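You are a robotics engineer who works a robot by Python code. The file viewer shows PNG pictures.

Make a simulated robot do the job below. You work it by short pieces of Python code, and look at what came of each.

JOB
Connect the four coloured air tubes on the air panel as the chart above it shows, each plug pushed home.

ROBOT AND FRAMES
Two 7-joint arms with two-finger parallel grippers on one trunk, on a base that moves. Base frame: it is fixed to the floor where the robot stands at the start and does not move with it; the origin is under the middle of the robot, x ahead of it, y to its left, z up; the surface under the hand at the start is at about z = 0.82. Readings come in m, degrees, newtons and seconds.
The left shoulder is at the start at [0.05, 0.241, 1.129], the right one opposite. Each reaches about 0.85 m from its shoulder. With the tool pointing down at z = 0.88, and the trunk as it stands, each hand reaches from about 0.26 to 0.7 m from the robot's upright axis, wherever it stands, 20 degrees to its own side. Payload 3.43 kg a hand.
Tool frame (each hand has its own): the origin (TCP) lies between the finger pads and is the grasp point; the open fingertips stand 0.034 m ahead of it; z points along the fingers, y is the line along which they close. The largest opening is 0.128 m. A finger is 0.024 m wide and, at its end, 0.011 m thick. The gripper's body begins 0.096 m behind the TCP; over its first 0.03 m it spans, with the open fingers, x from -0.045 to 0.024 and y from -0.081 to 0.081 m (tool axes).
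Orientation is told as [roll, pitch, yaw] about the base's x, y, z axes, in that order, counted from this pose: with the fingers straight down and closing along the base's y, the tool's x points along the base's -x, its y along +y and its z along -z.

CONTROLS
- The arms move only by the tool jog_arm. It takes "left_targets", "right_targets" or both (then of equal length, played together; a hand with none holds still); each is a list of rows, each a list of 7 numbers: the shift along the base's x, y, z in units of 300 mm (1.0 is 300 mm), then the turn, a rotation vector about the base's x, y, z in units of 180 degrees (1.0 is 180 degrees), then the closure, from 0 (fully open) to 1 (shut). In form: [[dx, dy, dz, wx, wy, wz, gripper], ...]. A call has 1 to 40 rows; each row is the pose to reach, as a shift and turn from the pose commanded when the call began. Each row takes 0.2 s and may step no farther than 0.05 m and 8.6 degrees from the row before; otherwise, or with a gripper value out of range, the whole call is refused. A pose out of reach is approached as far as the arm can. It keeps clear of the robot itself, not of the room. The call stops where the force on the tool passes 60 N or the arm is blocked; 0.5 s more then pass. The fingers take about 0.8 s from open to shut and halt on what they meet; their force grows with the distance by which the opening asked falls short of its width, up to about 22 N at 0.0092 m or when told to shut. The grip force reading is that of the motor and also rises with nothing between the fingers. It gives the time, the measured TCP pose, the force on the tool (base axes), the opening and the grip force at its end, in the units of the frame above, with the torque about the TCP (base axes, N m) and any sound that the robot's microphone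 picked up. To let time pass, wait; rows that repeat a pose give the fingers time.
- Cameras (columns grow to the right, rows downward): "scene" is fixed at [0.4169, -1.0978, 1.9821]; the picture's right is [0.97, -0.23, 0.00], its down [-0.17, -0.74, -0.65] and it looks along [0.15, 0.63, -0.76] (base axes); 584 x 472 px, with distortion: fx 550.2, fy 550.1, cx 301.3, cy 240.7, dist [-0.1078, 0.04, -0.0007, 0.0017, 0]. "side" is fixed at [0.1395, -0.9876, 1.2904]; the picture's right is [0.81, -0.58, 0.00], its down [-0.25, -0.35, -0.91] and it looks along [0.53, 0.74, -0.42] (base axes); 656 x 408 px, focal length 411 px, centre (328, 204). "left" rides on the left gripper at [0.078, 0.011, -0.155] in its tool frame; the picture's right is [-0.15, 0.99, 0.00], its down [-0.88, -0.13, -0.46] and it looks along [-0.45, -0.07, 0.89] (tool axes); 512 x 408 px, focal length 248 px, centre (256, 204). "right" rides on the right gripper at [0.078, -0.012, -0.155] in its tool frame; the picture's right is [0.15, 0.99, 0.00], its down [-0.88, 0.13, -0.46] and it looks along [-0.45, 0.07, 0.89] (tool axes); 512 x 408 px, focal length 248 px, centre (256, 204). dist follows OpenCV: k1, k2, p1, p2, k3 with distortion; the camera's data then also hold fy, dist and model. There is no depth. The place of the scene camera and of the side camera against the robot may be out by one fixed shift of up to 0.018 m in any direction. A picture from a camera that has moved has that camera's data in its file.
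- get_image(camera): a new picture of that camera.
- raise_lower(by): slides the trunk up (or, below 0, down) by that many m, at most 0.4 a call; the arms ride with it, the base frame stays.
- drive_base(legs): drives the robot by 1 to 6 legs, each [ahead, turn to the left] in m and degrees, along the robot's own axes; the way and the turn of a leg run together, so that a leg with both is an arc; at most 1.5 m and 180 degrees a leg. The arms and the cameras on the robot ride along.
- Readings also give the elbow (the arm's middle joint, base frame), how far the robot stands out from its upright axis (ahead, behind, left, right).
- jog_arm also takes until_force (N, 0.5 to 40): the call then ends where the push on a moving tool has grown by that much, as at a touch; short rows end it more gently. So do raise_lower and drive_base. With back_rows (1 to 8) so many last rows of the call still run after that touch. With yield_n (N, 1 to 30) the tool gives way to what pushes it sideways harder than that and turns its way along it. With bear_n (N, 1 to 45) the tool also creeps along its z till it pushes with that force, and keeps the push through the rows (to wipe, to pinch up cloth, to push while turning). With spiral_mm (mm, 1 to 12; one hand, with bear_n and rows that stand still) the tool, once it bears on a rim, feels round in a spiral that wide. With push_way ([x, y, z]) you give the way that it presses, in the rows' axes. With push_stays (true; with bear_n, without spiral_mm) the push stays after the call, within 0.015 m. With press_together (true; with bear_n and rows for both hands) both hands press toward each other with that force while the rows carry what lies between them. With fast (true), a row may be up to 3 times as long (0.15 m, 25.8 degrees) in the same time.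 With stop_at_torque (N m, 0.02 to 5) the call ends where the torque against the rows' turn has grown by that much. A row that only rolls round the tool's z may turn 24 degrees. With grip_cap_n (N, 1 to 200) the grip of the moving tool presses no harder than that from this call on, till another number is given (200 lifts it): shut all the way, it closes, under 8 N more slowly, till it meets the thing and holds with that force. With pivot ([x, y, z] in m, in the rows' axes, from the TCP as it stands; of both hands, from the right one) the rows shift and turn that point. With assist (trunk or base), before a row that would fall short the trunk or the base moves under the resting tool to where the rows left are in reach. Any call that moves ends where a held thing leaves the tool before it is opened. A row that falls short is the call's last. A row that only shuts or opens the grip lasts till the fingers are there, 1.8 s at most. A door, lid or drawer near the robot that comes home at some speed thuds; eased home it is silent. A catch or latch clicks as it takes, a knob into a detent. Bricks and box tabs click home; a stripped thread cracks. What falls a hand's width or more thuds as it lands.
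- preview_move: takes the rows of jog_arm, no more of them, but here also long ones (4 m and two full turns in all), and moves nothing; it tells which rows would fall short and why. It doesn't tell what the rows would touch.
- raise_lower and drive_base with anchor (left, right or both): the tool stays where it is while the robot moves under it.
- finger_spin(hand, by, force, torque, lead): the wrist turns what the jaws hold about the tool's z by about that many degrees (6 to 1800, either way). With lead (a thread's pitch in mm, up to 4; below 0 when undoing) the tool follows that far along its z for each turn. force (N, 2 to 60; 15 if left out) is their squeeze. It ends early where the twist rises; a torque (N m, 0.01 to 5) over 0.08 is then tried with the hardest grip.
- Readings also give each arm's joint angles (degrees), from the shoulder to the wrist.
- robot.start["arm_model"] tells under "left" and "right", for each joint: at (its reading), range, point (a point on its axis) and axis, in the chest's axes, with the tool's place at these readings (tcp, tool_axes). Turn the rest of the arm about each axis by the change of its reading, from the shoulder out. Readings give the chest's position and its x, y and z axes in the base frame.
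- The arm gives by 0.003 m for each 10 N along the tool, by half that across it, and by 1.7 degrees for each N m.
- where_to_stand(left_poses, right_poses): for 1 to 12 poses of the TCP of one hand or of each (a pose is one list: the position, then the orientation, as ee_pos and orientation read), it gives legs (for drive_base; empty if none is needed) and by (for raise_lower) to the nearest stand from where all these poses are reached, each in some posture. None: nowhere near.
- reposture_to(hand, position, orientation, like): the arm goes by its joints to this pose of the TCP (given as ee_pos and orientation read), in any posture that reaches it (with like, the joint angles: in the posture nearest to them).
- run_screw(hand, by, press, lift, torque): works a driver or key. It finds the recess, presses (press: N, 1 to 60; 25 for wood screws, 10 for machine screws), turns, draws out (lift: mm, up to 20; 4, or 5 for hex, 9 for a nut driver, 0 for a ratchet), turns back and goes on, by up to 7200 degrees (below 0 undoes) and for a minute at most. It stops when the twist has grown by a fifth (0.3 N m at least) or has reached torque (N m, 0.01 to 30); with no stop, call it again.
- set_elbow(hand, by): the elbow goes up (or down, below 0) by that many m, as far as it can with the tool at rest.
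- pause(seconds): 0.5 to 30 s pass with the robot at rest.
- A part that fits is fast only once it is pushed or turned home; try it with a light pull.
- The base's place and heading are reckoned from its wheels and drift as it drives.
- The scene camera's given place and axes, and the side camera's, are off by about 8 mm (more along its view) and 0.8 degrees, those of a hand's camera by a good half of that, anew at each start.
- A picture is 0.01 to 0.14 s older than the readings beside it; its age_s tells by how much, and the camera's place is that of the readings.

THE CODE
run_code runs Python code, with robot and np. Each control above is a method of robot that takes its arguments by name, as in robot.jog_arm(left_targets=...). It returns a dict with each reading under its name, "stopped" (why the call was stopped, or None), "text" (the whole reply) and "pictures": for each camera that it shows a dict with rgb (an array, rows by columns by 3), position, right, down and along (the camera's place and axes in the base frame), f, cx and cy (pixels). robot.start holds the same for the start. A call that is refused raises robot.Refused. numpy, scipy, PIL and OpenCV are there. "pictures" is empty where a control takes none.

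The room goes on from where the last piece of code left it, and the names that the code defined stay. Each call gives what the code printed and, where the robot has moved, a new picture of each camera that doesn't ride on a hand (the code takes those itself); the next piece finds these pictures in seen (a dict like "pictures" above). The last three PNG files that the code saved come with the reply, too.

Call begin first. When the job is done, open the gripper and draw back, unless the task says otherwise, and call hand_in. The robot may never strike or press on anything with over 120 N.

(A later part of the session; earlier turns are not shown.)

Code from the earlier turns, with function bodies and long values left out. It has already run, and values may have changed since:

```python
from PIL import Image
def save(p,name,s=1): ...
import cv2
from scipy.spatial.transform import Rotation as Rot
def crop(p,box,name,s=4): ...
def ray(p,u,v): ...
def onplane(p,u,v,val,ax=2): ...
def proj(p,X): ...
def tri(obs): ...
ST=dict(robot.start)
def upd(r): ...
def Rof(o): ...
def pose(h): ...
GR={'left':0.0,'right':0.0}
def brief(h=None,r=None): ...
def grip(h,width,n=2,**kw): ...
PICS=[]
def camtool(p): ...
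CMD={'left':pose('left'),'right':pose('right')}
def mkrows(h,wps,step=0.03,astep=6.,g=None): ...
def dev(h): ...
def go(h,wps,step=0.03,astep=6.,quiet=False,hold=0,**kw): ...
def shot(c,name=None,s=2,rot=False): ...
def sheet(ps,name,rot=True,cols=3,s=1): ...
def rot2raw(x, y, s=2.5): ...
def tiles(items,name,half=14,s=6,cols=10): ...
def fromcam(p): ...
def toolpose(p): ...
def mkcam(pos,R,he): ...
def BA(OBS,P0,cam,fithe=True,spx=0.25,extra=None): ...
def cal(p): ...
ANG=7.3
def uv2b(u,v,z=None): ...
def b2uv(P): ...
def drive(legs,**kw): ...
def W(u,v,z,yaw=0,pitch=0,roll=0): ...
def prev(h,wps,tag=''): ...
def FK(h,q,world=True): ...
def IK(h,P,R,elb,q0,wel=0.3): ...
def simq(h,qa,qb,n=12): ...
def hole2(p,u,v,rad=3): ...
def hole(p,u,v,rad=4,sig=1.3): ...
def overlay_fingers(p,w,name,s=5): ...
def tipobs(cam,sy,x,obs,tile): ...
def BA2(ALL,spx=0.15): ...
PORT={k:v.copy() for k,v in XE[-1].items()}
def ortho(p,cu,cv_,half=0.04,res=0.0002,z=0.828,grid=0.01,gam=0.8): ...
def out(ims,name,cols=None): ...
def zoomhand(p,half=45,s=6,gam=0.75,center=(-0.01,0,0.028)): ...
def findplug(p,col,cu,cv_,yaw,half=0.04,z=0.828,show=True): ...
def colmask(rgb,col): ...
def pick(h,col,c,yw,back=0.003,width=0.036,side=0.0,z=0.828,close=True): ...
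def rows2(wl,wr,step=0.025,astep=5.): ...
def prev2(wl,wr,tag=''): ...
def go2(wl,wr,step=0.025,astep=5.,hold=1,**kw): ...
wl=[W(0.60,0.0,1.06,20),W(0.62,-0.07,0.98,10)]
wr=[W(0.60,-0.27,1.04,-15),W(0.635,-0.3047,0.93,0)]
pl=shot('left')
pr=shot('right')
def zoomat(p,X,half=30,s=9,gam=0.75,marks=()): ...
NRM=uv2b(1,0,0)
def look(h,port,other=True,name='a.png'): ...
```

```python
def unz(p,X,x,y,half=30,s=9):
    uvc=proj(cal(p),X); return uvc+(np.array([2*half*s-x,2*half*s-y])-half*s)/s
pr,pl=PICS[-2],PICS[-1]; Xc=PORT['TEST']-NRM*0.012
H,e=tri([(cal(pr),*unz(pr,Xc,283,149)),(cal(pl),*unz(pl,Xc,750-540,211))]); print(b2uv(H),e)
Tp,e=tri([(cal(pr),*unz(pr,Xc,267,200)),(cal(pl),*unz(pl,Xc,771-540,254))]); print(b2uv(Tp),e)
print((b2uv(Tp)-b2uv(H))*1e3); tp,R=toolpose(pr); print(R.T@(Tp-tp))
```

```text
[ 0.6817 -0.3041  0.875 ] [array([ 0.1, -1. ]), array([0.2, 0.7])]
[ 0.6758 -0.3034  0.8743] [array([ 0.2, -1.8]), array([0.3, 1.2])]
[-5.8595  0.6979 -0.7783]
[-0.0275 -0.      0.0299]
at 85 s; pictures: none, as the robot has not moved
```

```python
def rel(h,du=0,dv=0,dz=0,step=0.002,hold=2,quiet=True,**kw):
    return go(h,[(CMD[h][0]+uv2b(du,dv,dz),None)],step=step,hold=hold,quiet=quiet,**kw)
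def line(h):
    p=b2uv(ST[h+'_ee_pos']); F=b2uv(ST[h+'_ft_force'])
    extra=[l for l in ST['text'].split('\n') if not any(l.startswith(k) for k in ('t:','left_','right_','trunk travel','robot x','stands out','chest ','left joints','right joints'))]
    print('cmd',np.round(b2uv(CMD[h][0])*1e3,1),'pos',np.round(p*1e3,1),'F',np.round(F,1),'T',ST[h+'_wrist_torque'],'w',ST[h+'_gripper_width'],extra)
    return F
rel('right',0.003,-0.0007,0.0007); line('right')
for i in range(8):
    rel('right',0.002); F=line('right')
    if np.linalg.norm(F)>7 or ST['stopped']: break
p=look('right','TEST')
```

```text
cmd [ 650.  -305.4  904.7] pos [ 650.9 -305.1  903.7] F [-0.2 -0.4  0.2] T [-0.01, -0.01, -0.02] w 0.0144 []
cmd [ 652.  -305.4  904.7] pos [ 652.3 -304.8  905.3] F [ 0.2 -0.4 -1.1] T [0.03, -0.02, 0.02] w 0.0144 []
cmd [ 654.  -305.4  904.7] pos [ 654.2 -305.8  904.8] F [-1.5  0.3 -0.9] T [0.0, 0.01, -0.01] w 0.0144 []
cmd [ 656.  -305.4  904.7] pos [ 656.1 -304.4  904.5] F [-1.3  2.4  0.3] T [0.09, 0.05, 0.05] w 0.0144 []
cmd [ 658.  -305.4  904.7] pos [ 657.5 -304.5  904.7] F [-2.5  2.5  0. ] T [0.09, 0.06, 0.08] w 0.0144 []
cmd [ 660.  -305.4  904.7] pos [ 658.6 -304.   904.1] F [-3.9  1.4 -0.1] T [0.07, 0.01, 0.03] w 0.0144 []
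cmd [ 662.  -305.4  904.7] pos [ 660.1 -304.9  904.7] F [-4.4  1.3  1.6] T [0.06, 0.08, 0.04] w 0.0144 []
cmd [ 664.  -305.4  904.7] pos [ 660.4 -305.3  904.5] F [-5.9  0.8 -0.1] T [0.04, 0.16, 0.02] w 0.0144 []
cmd [ 666.  -305.4  904.7] pos [ 662.2 -304.1  904.2] F [-9.6  2.4  2.2] T [0.09, 0.14, 0.07] w 0.0144 []
tool [ 0.662  -0.3045  0.9047] cmd [ 0.666  -0.3054  0.9047] port [ 0.6818 -0.3047  0.875 ]
at 92 s; pictures: scene, side, a.png
```

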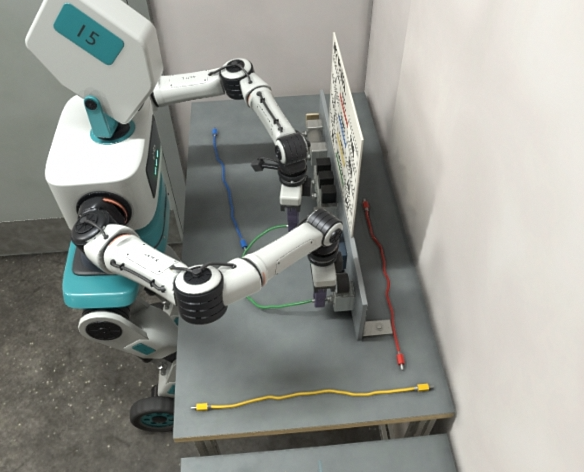

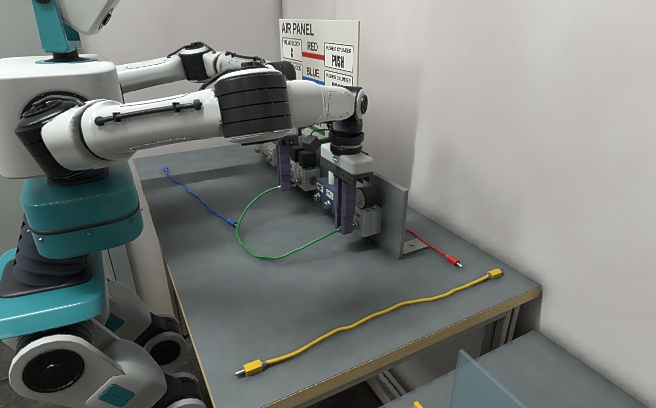

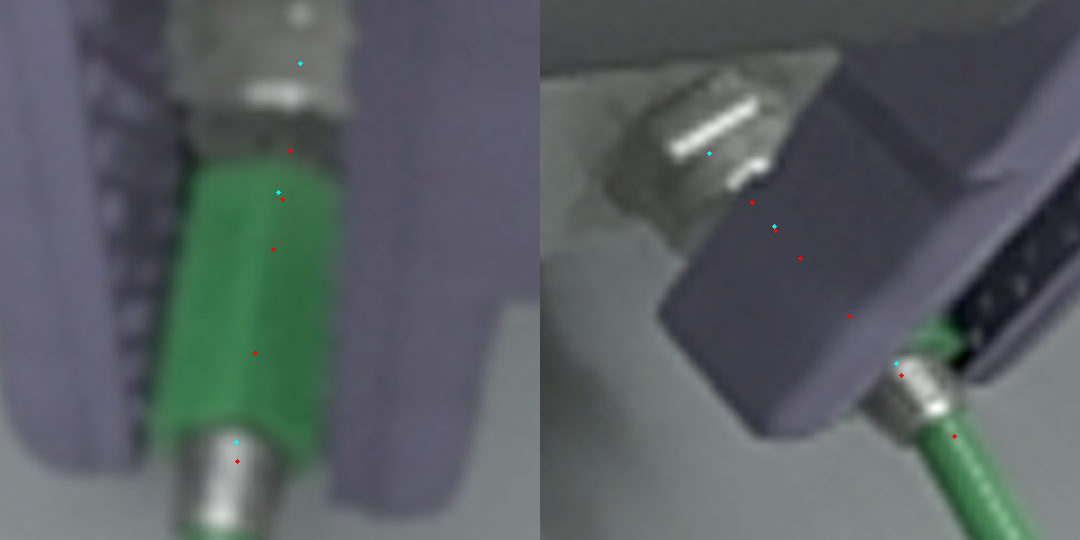

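```python
def go(h,wps,step=0.03,astep=6.,quiet=False,hold=0,tol=6,**kw):
    rows=mkrows(h,wps,step,astep); end=mkrows.end
    rows+= [rows[-1]]*hold
    assert len(rows)<=40,len(rows)
    r=upd(robot.jog_arm(**{h+'_targets':rows},**kw))
    CMD[h]=end
    dp,da=dev(h)
    if not quiet or r['stopped']: brief(h); print('   dev',np.round(dp,1),np.round(da,1))
    if r['stopped'] or np.linalg.norm(dp)>tol or np.linalg.norm(da)>2.5 or 'bear_n' in kw or 'yield_n' in kw:
        CMD[h]=pose(h); print('   CMD reset')
    return r
rel('right',0.0015,0.0006,0,tol=20); line('right')
for i in range(7):
    rel('right',0.0015,tol=20); F=line('right')
    if np.linalg.norm(F)>19 or ST['stopped'] or 'click' in ST['text']: break
p=look('right','TEST'); print(ST['text'])
```

```text
cmd [ 667.5 -304.8  904.7] pos [ 662.8 -305.3  906. ] F [-10.6   2.1   1.2] T [0.06, 0.23, 0.02] w 0.0144 []
cmd [ 669.  -304.8  904.7] pos [ 664.5 -303.6  905. ] F [-13.6   0.7   2.9] T [0.06, 0.27, 0.04] w 0.0144 []
cmd [ 670.5 -304.8  904.7] pos [ 667.7 -305.1  905.2] F [-9.9 -1.4  1.9] T [0.02, 0.27, 0.02] w 0.0144 ['heard: snap']
cmd [ 672.  -304.8  904.7] pos [ 667.3 -305.3  906.1] F [-9.6  1.1  2.3] T [0.06, 0.23, 0.01] w 0.0144 []
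cmd [ 673.5 -304.8  904.7] pos [ 667.4 -305.3  906.2] F [-13.9   0.6   2.3] T [0.07, 0.29, 0.0] w 0.0144 []
cmd [ 675.  -304.8  904.7] pos [ 667.5 -305.2  906.3] F [-16.9   0.6   2.8] T [0.04, 0.28, 0.02] w 0.0144 []
cmd [ 676.5 -304.8  904.7] pos [ 667.8 -305.1  906.2] F [-19.7  -0.2   5. ] T [0.04, 0.41, -0.03] w 0.0144 []
tool [ 0.6673 -0.3049  0.9056] cmd [ 0.6765 -0.3048  0.9047] port [ 0.6818 -0.3047  0.875 ]
t: 96.6
left_ee_pos: [0.6025, -0.1632, 0.9325]
left_orientation: [0.3, -0.2, -17.4]
left_ft_force: [-0.6, 0.0, -0.2]
left_mean force: [0.01, -0.02, -0.21]
left_wrist_torque: [0.01, -0.01, 0.02]
left_gripper_width: 0.0147
left_grip_force: 22.1
left_joint angles: [99.0, 0.5, -95.0, 73.1, 99.8, -88.1, 61.6]
left_elbow: [0.5277, 0.1237, 1.1743]
right_ee_pos: [0.6236, -0.3875, 0.9062]
right_orientation: [-0.1, 1.5, -7.2]
right_ft_force: [-19.6, 2.3, 5.0]
right_mean force: [-19.79, 2.35, 4.99]
right_wrist_torque: [0.04, 0.41, -0.03]
right_gripper_width: 0.0144
right_grip_force: 21.8
right_joint angles: [106.6, 43.6, -112.8, 85.7, -76.2, 81.5, -141.4]
right_elbow: [0.37, -0.5277, 1.1871]
right joints allow a turn about the tool's z of: [320.0, -30.0]
trunk travel left (down, up): [-0.295, 0.106]
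robot x, y, heading: [0.1443, -0.0524, -7.1]
stands out: [0.57, 0.28, 0.293, 0.513]
chest position: [0.1432, -0.0536, 1.1263]
chest axes: [[0.9928, -0.1195, 0.0024], [0.1195, 0.9928, -0.0002], [-0.0023, 0.0005, 1.0]]
at 97 s; pictures: scene, side, a.png
```

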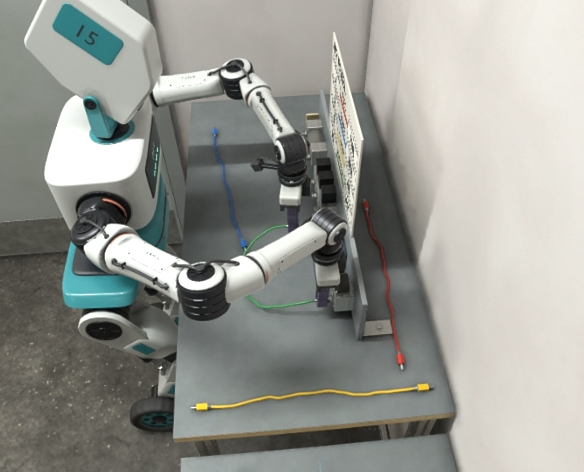

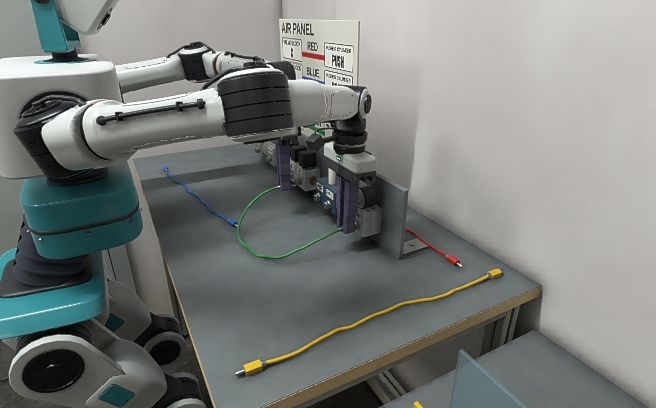

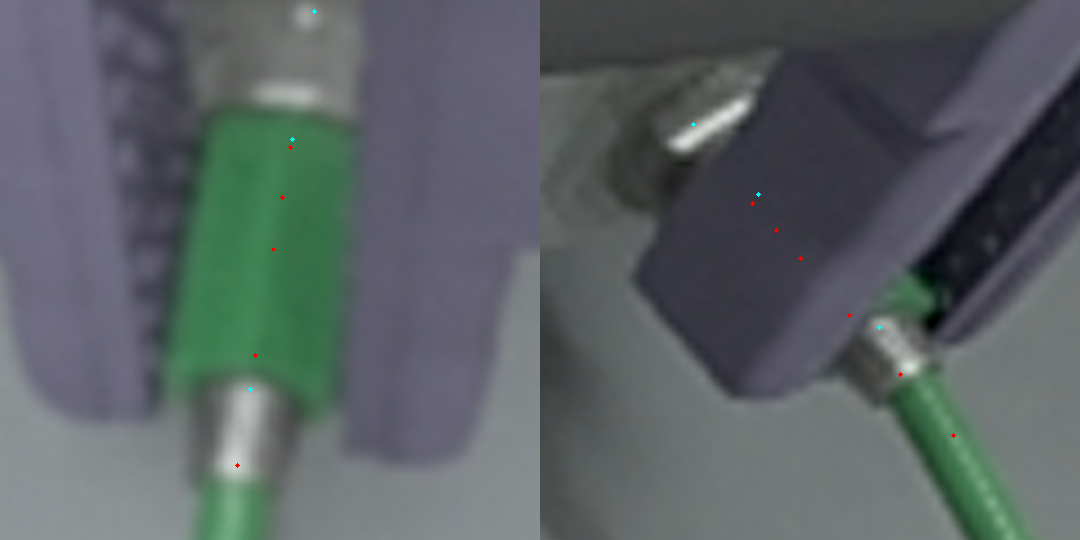

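```python
rel('right',-0.009,tol=20); line('right')
rel('right',-0.0018,tol=20,step=0.001); line('right')
rel('right',-0.0012,tol=20,step=0.001); line('right')
rel('right',0.0025,tol=20); line('right')
```

```text
cmd [ 667.5 -304.8  904.7] pos [ 667.1 -305.2  905.7] F [-2.1  1.2  0.1] T [0.04, 0.11, 0.02] w 0.0144 []
cmd [ 665.7 -304.8  904.7] pos [ 666.9 -305.3  905.6] F [ 1.6  2.4 -1.4] T [0.07, -0.02, 0.02] w 0.0144 []
cmd [ 664.5 -304.8  904.7] pos [ 666.9 -305.   904.2] F [ 6.5  1.7 -2. ] T [0.02, -0.13, 0.04] w 0.0144 []
cmd [ 667.  -304.8  904.7] pos [ 667.  -305.   904.3] F [-0.1  2.1 -0.5] T [0.06, -0.06, 0.04] w 0.0144 []
at 101 s; pictures: scene, side
```

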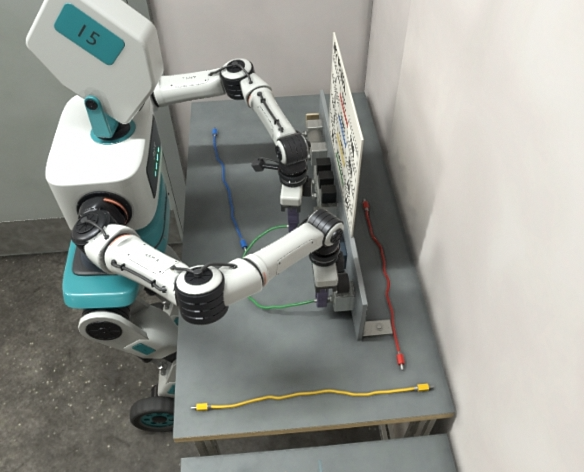

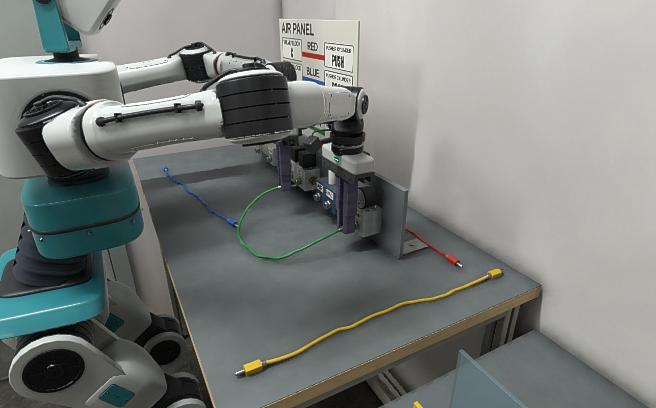

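```python
grip('right',0.036,n=1)
go('right',[W(0.660,-0.3048,0.935),W(0.63,-0.31,0.97),W(0.61,-0.40,0.95,15)],step=0.015,hold=1)
def plugpose(port,gap,roll=0,tip=(-0.0275,0,0.0297),dv=0,dz=0,pitch=0,yaw=0):
    o=(roll,pitch,yaw-ANG-0.13); R=Rof(o)
    return (PORT[port]-NRM*gap+uv2b(0,dv,dz)-R@np.array(tip),o)
path=[plugpose('VAC',0.03,-12,dz=0.015),plugpose('VAC',0.006,-12)]
r=prev('left',path+[plugpose('VAC',-0.024,-12)])
if 'every row' in r['text']:
    go('left',path,step=0.012,hold=1)
    p=look('left','VAC')
    sheet(PICS[-2:],'b.png',cols=2,s=1.5)
```

```text
right t 101.7 pos [0.6228, -0.3878, 0.9042] ori [0.1, 0.0, -7.2] F [0.7, 0.3, 0.3] T [-0.04, 0.02, -0.02] w 0.0359 gf 0.1 elb [0.3623, -0.5332, 1.1894] q [107.0, 45.3, -112.6, 88.4, -77.6, 80.2, -140.0]
   ["right joints allow a turn about the tool's z of: [320.0, -30.0]"]
right t 104.9 pos [0.555, -0.476, 0.9494] ori [0.3, 0.1, 7.7] F [-0.9, -0.6, -0.3] T [0.0, -0.01, 0.02] w 0.0359 gf 0.0 elb [0.2736, -0.5812, 1.1863] q [117.1, 63.6, -114.0, 97.7, -78.1, 89.0, -163.0]
   ["right joints allow a turn about the tool's z of: [340.0, -10.0]"]
   dev [ 0.8 -1.7 -0.6] [ 0.3  0.1 -0. ]
 every row is in reach
left t 107.6 pos [0.6215, -0.2552, 0.9039] ori [-11.9, -0.2, -7.6] F [0.7, -0.2, -0.6] T [0.01, -0.02, 0.01] w 0.0147 gf 22.2 elb [0.5143, 0.0744, 1.1378] q [93.4, -9.5, -93.2, 55.9, 99.8, -77.9, 64.0]
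   ["left joints allow a turn about the tool's z of: [230.0, -110.0]"]
   dev [ 0.   0.3 -0.2] [ 0.1 -0.2 -0.2]
tool [ 0.649  -0.1739  0.904 ] cmd [ 0.6489 -0.1745  0.9041] port [ 0.6824 -0.1807  0.8751]
at 108 s; pictures: scene, side, a.png, b.png
```

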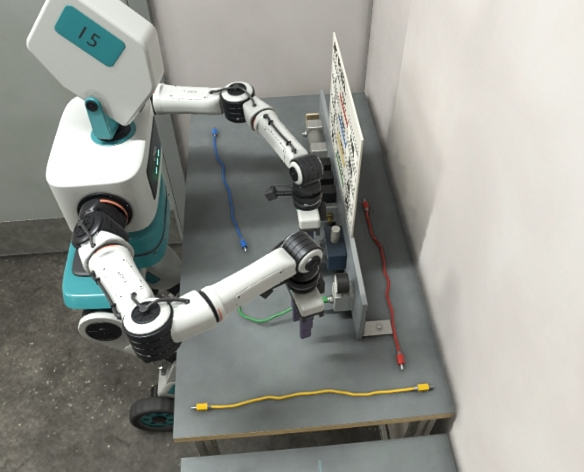

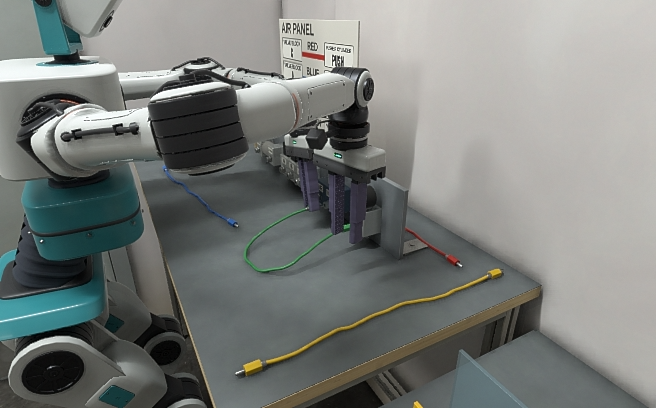

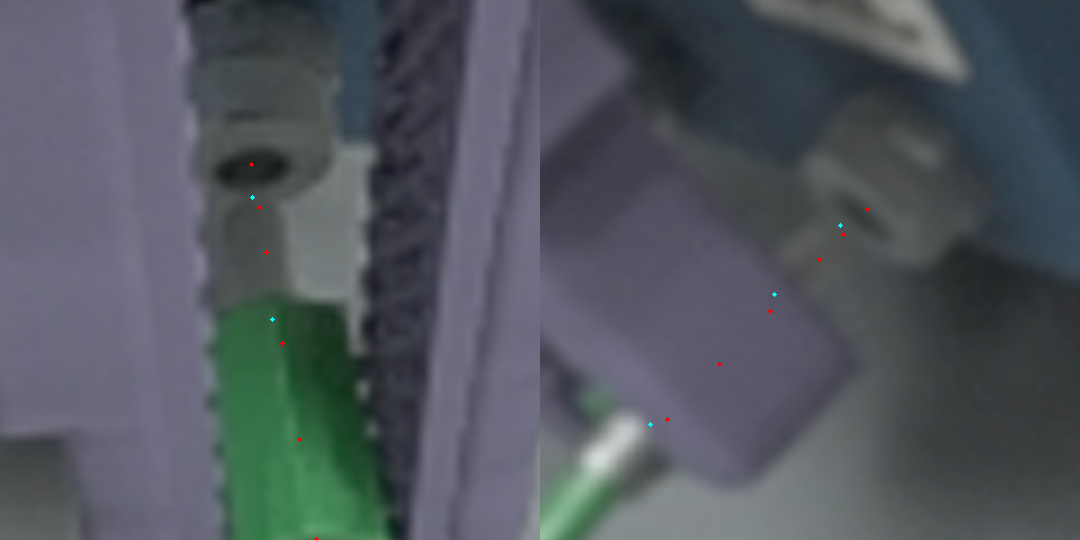

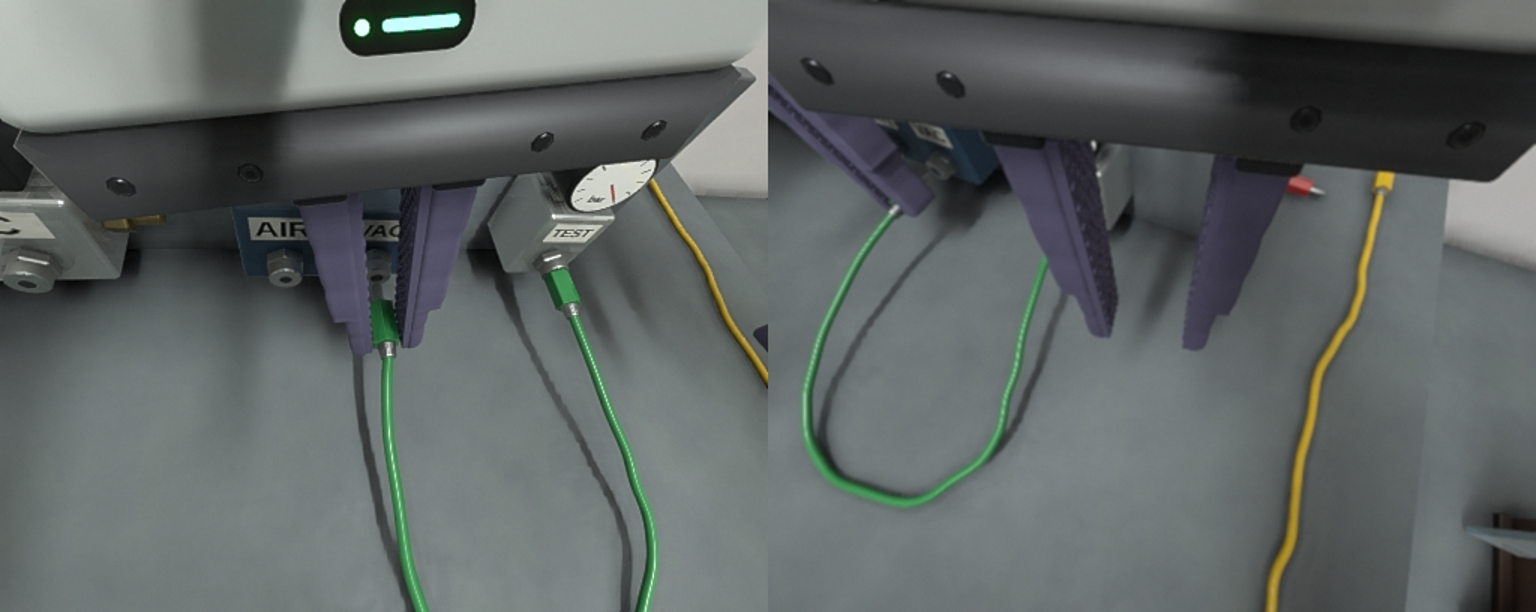

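```python
def insert(h,port,dv=0,dz=0,first=0.004,fmax=19):
    rel(h,first,dv,dz,tol=20); line(h); snapped=False
    home=b2uv(PORT[port])[0]
    for i in range(20):
        rel(h,0.002,tol=20); F=line(h)
        snapped|='snap' in ST['text'] or 'click' in ST['text']
        depth=b2uv(ST[h+'_ee_pos'])[0]+0.0275-home
        if ST['stopped']: break
        if abs(F[1])>2.2 or abs(F[2])>3.5 and not snapped:
            pass
        if snapped and -F[0]>14: break
        if not snapped and (-F[0]>fmax or (-F[0]>6.5 and depth<0.003)): break
    print('snapped',snapped,'depth',depth); return snapped
def relax(h,pull=True):
    for _ in range(2):
        F=b2uv(ST[h+'_ft_force']); rel(h,F[0]*0.00042,tol=20); line(h)
    if pull:
        u0=b2uv(ST[h+'_ee_pos'])[0]
        rel(h,-0.0027,tol=20,step=0.001); F=line(h); print('pull',F[0],'moved',(b2uv(ST[h+'_ee_pos'])[0]-u0)*1e3)
        rel(h,0.0027,tol=20); line(h)
ok=insert('left','VAC',-0.0008,0)
p=look('left','VAC')
if ok: relax('left')
```

```text
cmd [ 652.9 -175.3  904.1] pos [ 651.5 -174.8  903.4] F [ 0.5 -0.4 -0.4] T [0.03, -0.04, -0.02] w 0.0147 []
cmd [ 654.9 -175.3  904.1] pos [ 654.8 -174.9  905. ] F [-1.1  0.4  0.5] T [-0.02, -0.03, -0.02] w 0.0147 []
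cmd [ 656.9 -175.3  904.1] pos [ 657.1 -174.1  903.6] F [-0.9  2.   0.6] T [0.06, 0.03, 0.06] w 0.0147 []
cmd [ 658.9 -175.3  904.1] pos [ 656.6 -174.5  903.7] F [-3.6  4.3  0.4] T [0.09, 0.04, 0.08] w 0.0147 []
cmd [ 660.9 -175.3  904.1] pos [ 657.7 -174.7  903.8] F [-5.8  3.2  0. ] T [0.12, 0.11, 0.03] w 0.0147 []
cmd [ 662.9 -175.3  904.1] pos [ 660.5 -174.2  904.3] F [-4.   3.5  0.3] T [0.1, 0.06, 0.07] w 0.0147 []
cmd [ 664.9 -175.3  904.1] pos [ 661.6 -175.3  905.3] F [-5.  4.  0.] T [0.13, 0.1, 0.06] w 0.0147 []
cmd [ 666.9 -175.3  904.1] pos [ 662.1 -174.6  904.9] F [-9.2  4.7  0.6] T [0.16, 0.16, 0.06] w 0.0147 []
cmd [ 668.9 -175.3  904.1] pos [ 663.9 -174.3  903.4] F [-10.6   5.5   1.2] T [0.24, 0.26, 0.11] w 0.0147 []
cmd [ 670.9 -175.3  904.1] pos [ 664.4 -174.3  903.5] F [-12.3   6.7   0.7] T [0.25, 0.29, 0.09] w 0.0147 []
cmd [ 672.9 -175.3  904.1] pos [ 667.2 -175.5  903.9] F [-10.5   5.2   0. ] T [0.2, 0.24, 0.06] w 0.0147 ['heard: snap']
cmd [ 674.9 -175.3  904.1] pos [ 667.7 -175.6  904. ] F [-13.8   5.8  -0.2] T [0.23, 0.28, 0.11] w 0.0147 []
cmd [ 676.9 -175.3  904.1] pos [ 667.6 -176.2  904.9] F [-19.1   8.9   1.8] T [0.28, 0.32, 0.09] w 0.0147 []
snapped True depth 0.012693421687505979
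tool [ 0.6675 -0.1759  0.9047] cmd [ 0.6769 -0.1753  0.9041] port [ 0.6824 -0.1807  0.8751]
cmd [ 668.9 -175.3  904.1] pos [ 667.3 -176.   904.6] F [-4.1  3.4 -0.1] T [0.13, 0.06, 0.03] w 0.0147 []
cmd [ 667.2 -175.3  904.1] pos [ 667.1 -176.1  904.4] F [-1.   2.5 -1. ] T [0.09, 0.01, 0.03] w 0.0147 []
cmd [ 664.5 -175.3  904.1] pos [ 666.4 -174.2  904.2] F [5.2 2.7 0. ] T [0.1, -0.12, 0.05] w 0.0147 []
pull 5.201290217042462 moved -0.6381805333786073
cmd [ 667.2 -175.3  904.1] pos [ 666.6 -174.1  904.3] F [-0.6  2.3 -0.5] T [0.08, 0.04, 0.03] w 0.0147 []
at 121 s; pictures: scene, side, a.png
```

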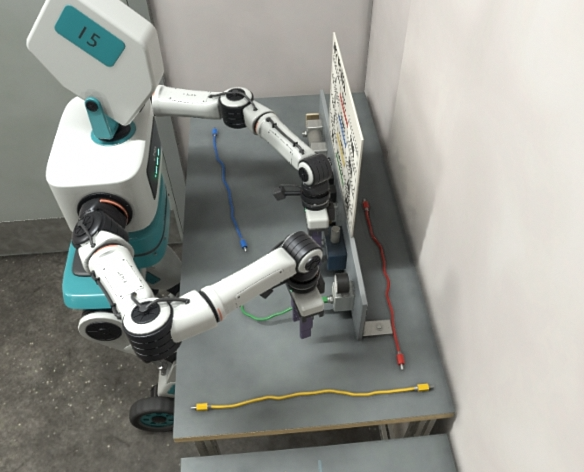

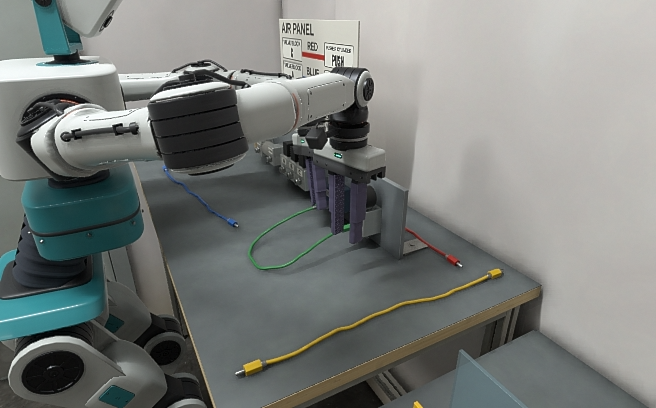

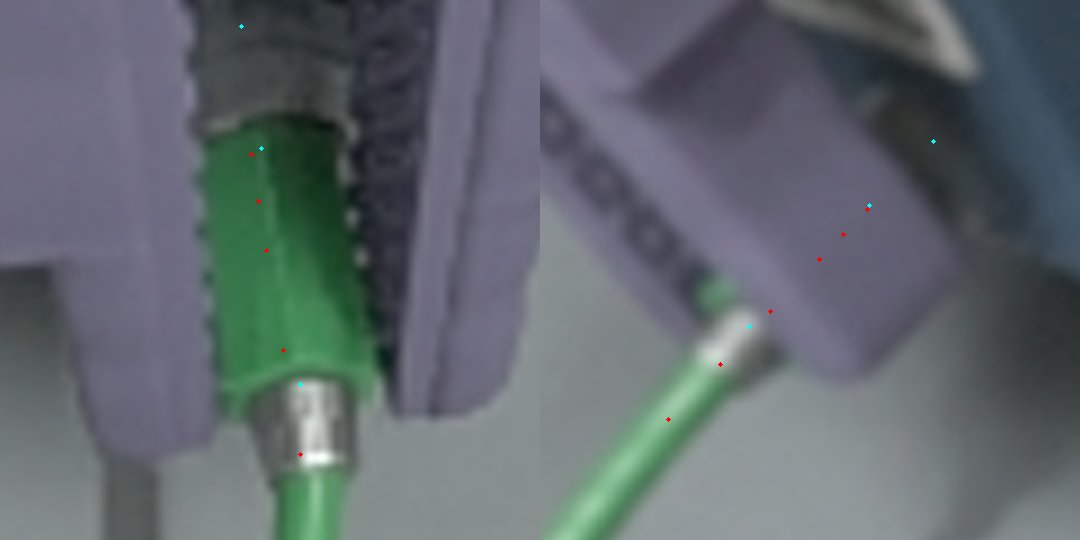

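```python
def release(h,width=0.034,back=0.035):
    grip(h,width,n=1)
    p,R=CMD[h]; up=-R[:,2]
    go(h,[(p-NRM*0.006+up*0.03,None),(p-NRM*back+up*0.075,None)],step=0.015,hold=0,quiet=True)
release('left')
go('left',[W(0.60,-0.10,1.0,0,-15)],hold=1)
p=shot('left','b.png',2,True)
go('left',[W(0.50,0.20,1.0,45),W(0.41,0.39,0.95,85)],hold=1)
pl=shot('left')
go('right',[W(0.54,-0.25,1.0,-30),W(0.50,-0.09,0.95,-70)],hold=1)
pr=shot('right')
c1,y1,i1=findplug(pl,'blue',0.40,0.42,90); c2,y2,i2=findplug(pr,'blue',0.50,-0.07,-70)
out([i1,i2],'a.png')
```

```text
left t 122.2 pos [0.6383, -0.26, 0.9047] ori [-11.7, 0.0, -7.5] F [0.8, -0.1, -0.5] T [0.05, 0.0, 0.02] w 0.0338 gf 0.1 elb [0.5067, 0.0552, 1.1339] q [92.5, -13.0, -92.0, 46.9, 99.6, -79.7, 58.7]
   ["left joints allow a turn about the tool's z of: [230.0, -110.0]"]
left t 125.3 pos [0.5832, -0.1778, 1.0001] ori [0.2, -15.2, -7.2] F [-0.4, 0.5, -0.7] T [0.01, 0.01, -0.02] w 0.0338 gf 0.1 elb [0.5126, 0.1305, 1.2309] q [109.9, 1.2, -93.5, 87.2, 94.7, -86.8, 85.5]
   ["left joints allow a turn about the tool's z of: [250.0, -90.0]"]
   dev [ 0.8 -2.4  0.1] [ 0.2 -0.2  0.2]
left t 129.8 pos [0.4555, 0.335, 0.9493] ori [0.1, -0.1, 77.7] F [0.6, -1.0, 0.3] T [0.02, 0.03, 0.0] w 0.0338 gf 0.1 elb [0.2132, 0.4897, 1.0979] q [117.0, 103.7, -99.3, 131.7, 96.8, -107.0, 114.2]
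   ["left joints allow a turn about the tool's z of: [280.0, -50.0]"]
   dev [-0.7  0.3 -0.7] [0.1 0.1 0. ]
right t 133.4 pos [0.4859, -0.155, 0.9494] ori [0.1, -0.2, -77.1] F [-0.3, -0.2, 0.7] T [0.02, -0.01, 0.0] w 0.0359 gf 0.1 elb [0.4025, -0.4277, 1.2787] q [123.1, 21.9, -112.1, 116.3, -65.2, 70.4, -25.7]
   ["right joints allow a turn about the tool's z of: [240.0, -150.0]"]
   dev [ 1.4 -2.2 -0.6] [-0.2 -0.1  0.2]
blue centre [0.401 0.419] yaw 93.1 size [15.9959 25.8076]
blue centre [ 0.484  -0.0728] yaw -76.1 size [16.0975 24.7879]
at 133 s; pictures: scene, side, b.png, a.png
```

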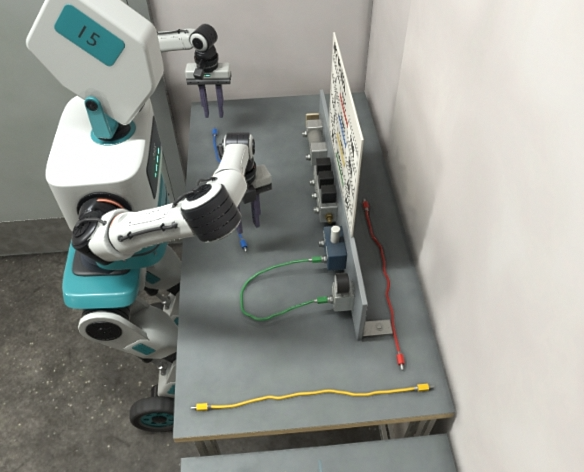

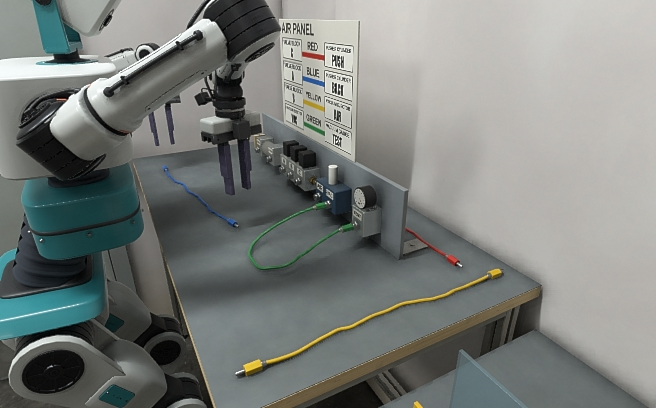

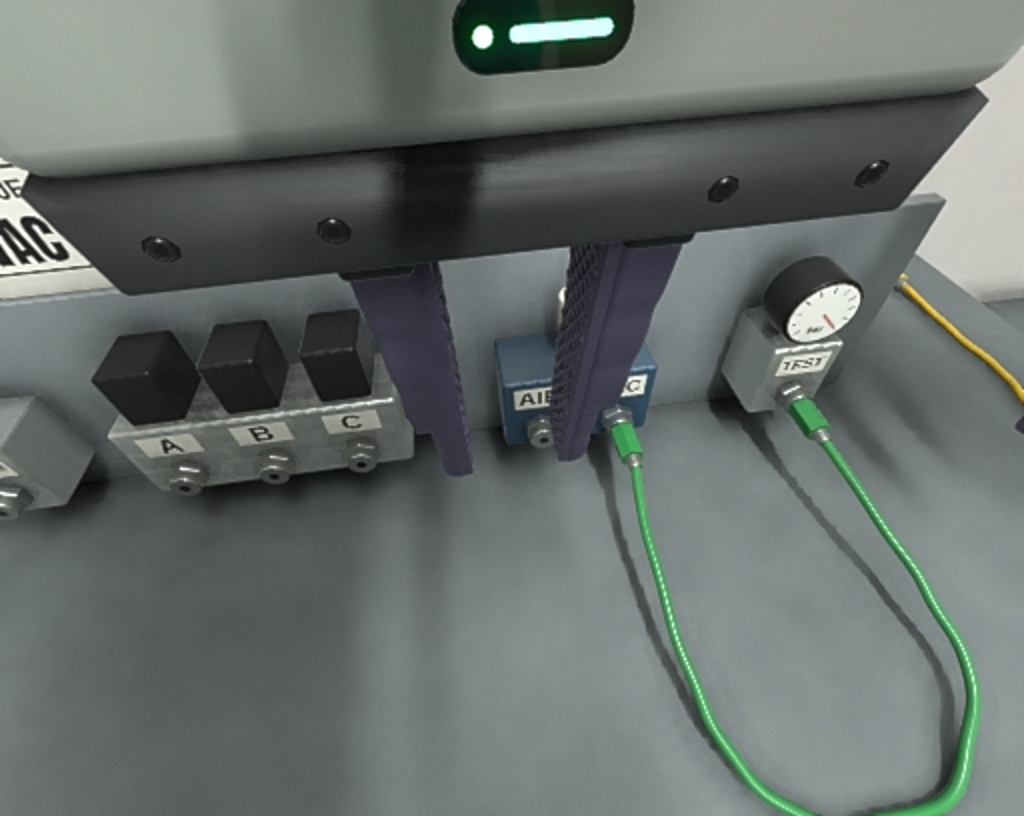

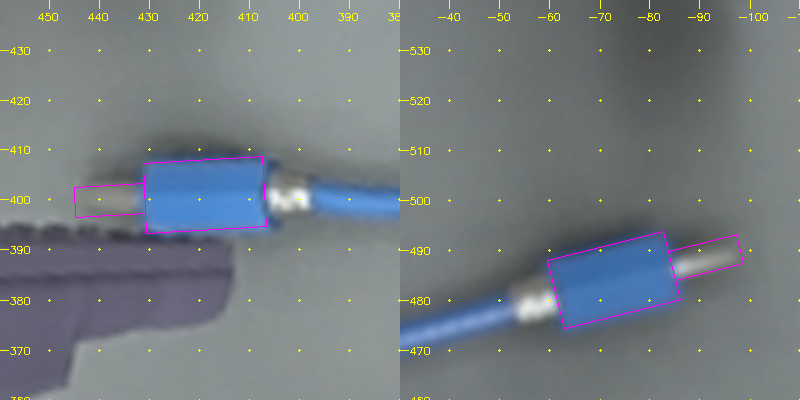

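```python
q=pick('left','blue',c1,91.0)
import shutil; shutil.copy('a.png','b.png')
pr=shot('right'); c2,y2,i2=findplug(pr,'blue',c2[0],c2[1],y2)
q=pick('right','blue',c2,y2)
out([np.array(Image.open('b.png')),np.array(Image.open('a.png'))],'a.png',cols=1)
import os; os.remove('b.png')
```

```text
blue centre [0.3999 0.4196] yaw 91.0 size [15.4904 25.8362]
off [-0.053   1.1569 -0.4551]
left t 135.6 pos [0.4505, 0.3613, 0.8558] ori [0.4, 0.2, 83.7] F [0.3, -0.5, -0.3] T [-0.01, 0.01, -0.03] w 0.0338 gf 0.0 elb [0.1762, 0.4839, 1.0892] q [109.8, 110.3, -113.2, 130.1, 82.2, -91.2, 111.6]
   ["left joints allow a turn about the tool's z of: [280.0, -60.0]"]
   dev [ 0.9  0.1 -0.7] [-0.2  0.4 -0. ]
left t 136.4 pos [0.4505, 0.3613, 0.8558] ori [0.3, 0.0, 83.6] F [-0.2, 0.5, 0.1] T [-0.03, 0.02, 0.01] w 0.0145 gf 22.1 elb [0.1759, 0.4855, 1.088] q [109.8, 110.3, -113.2, 130.1, 82.2, -91.2, 111.6]
   ["left joints allow a turn about the tool's z of: [280.0, -60.0]"]
blue centre [ 0.4839 -0.0728] yaw -76.0 size [16.0993 24.973 ]
blue centre [ 0.4836 -0.0734] yaw -75.7 size [15.3728 25.0106]
off [-0.3048  0.6229  0.0918]
right t 138.9 pos [0.4707, -0.1298, 0.8569] ori [0.0, -0.2, -83.2] F [0.7, -0.3, 0.9] T [0.02, 0.03, -0.02] w 0.0359 gf 0.1 elb [0.4392, -0.3893, 1.2459] q [115.6, 13.2, -120.4, 117.6, -76.5, 58.6, -9.8]
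   ["right joints allow a turn about the tool's z of: [220.0, -160.0]"]
   dev [0.6 1.3 0.8] [-0.2 -0.  -0.2]
right t 139.7 pos [0.4707, -0.1297, 0.8569] ori [0.0, -0.2, -83.2] F [-0.4, 0.6, -0.3] T [-0.03, 0.02, 0.03] w 0.0147 gf 21.9 elb [0.4392, -0.3893, 1.2459] q [115.6, 13.2, -120.4, 117.6, -76.5, 58.6, -9.8]
   ["right joints allow a turn about the tool's z of: [220.0, -160.0]"]
at 140 s; pictures: scene, side, a.png
```

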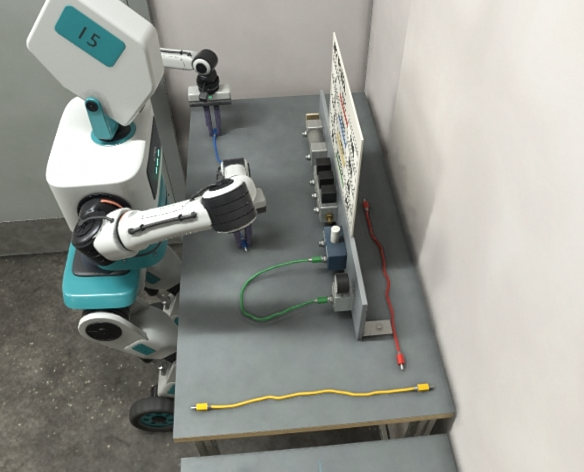

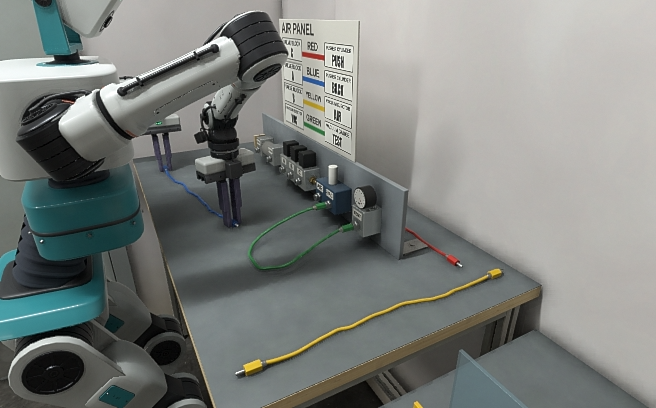

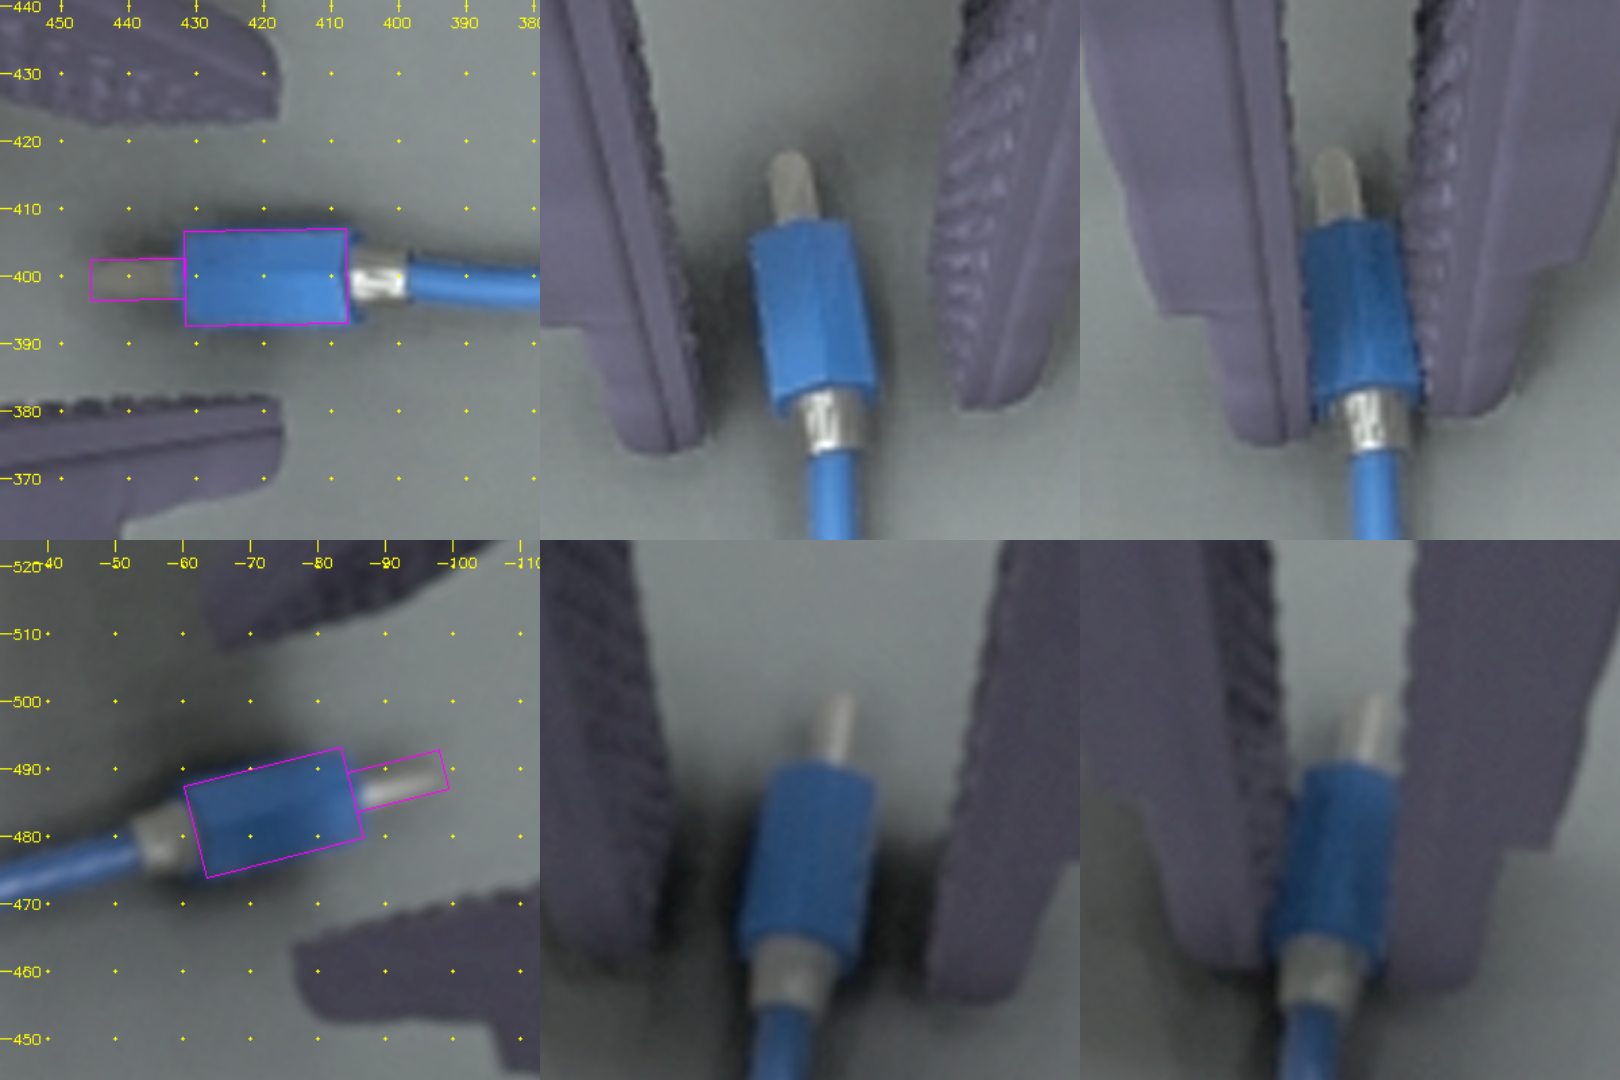

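```python
wl=[W(0.41,0.40,0.90,88),W(0.52,0.35,0.95,50),W(0.61,0.325,0.94,10)]
wr=[W(0.49,-0.055,0.90,-72),W(0.55,0.0,0.95,-45),W(0.615,0.06,0.94,-10,0,10)]
if prev2(wl,wr): go2(wl,wr)
path=[plugpose('BACK',0.025,0,dz=0.008),plugpose('BACK',0.006,0)]
r=prev('left',path+[plugpose('BACK',-0.024,0)])
prev('right',[plugpose('A',0.006,14),plugpose('A',-0.024,14)])
if 'every row' in r['text']:
    go('left',path,step=0.012,hold=1)
    p=look('left','BACK')
    sheet(PICS[-2:],'b.png',cols=2,s=1.5)
```

```text
every row is in reach
left t 144.1 pos [0.6468, 0.2428, 0.9396] ori [0.2, 0.0, 2.6] F [0.0, 0.8, -0.1] T [0.0, -0.01, 0.0] w 0.0145 gf 21.8 elb [0.4076, 0.4244, 1.1709] q [109.0, 62.6, -105.1, 98.0, 98.7, -90.6, 43.8]
right t 144.1 pos [0.6172, -0.0183, 0.9398] ori [10.2, 0.0, -17.4] F [-0.2, 0.9, -0.3] T [-0.03, -0.01, 0.02] w 0.0147 gf 22.6 elb [0.4651, -0.3223, 1.2013] q [105.2, 1.4, -101.3, 76.7, -71.5, 73.1, -96.7]
   ["left joints allow a turn about the tool's z of: [210.0, -130.0]", "right joints allow a turn about the tool's z of: [270.0, -70.0]"]
   dev left [ 0.4 -2.1 -0.4] [ 0.2  0.  -0.1]
   dev right [-0.4  0.3 -0.2] [ 0.2 -0.1 -0.1]
 every row is in reach
 every row is in reach
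left t 145.5 pos [0.6845, 0.2339, 0.9051] ori [0.0, -0.2, -7.6] F [0.2, -0.4, -0.3] T [0.01, -0.01, 0.01] w 0.0145 gf 22.0 elb [0.4364, 0.4047, 1.1584] q [102.9, 56.5, -105.1, 88.9, 97.0, -85.7, 30.5]
   ["left joints allow a turn about the tool's z of: [200.0, -140.0]"]
   dev [-0.9 -1.4  0.5] [-0.  -0.2 -0.2]
tool [0.6498 0.3191 0.9046] cmd [0.6499 0.3204 0.9046] port [0.6834 0.3204 0.8749]
at 146 s; pictures: scene, side, a.png, b.png
```

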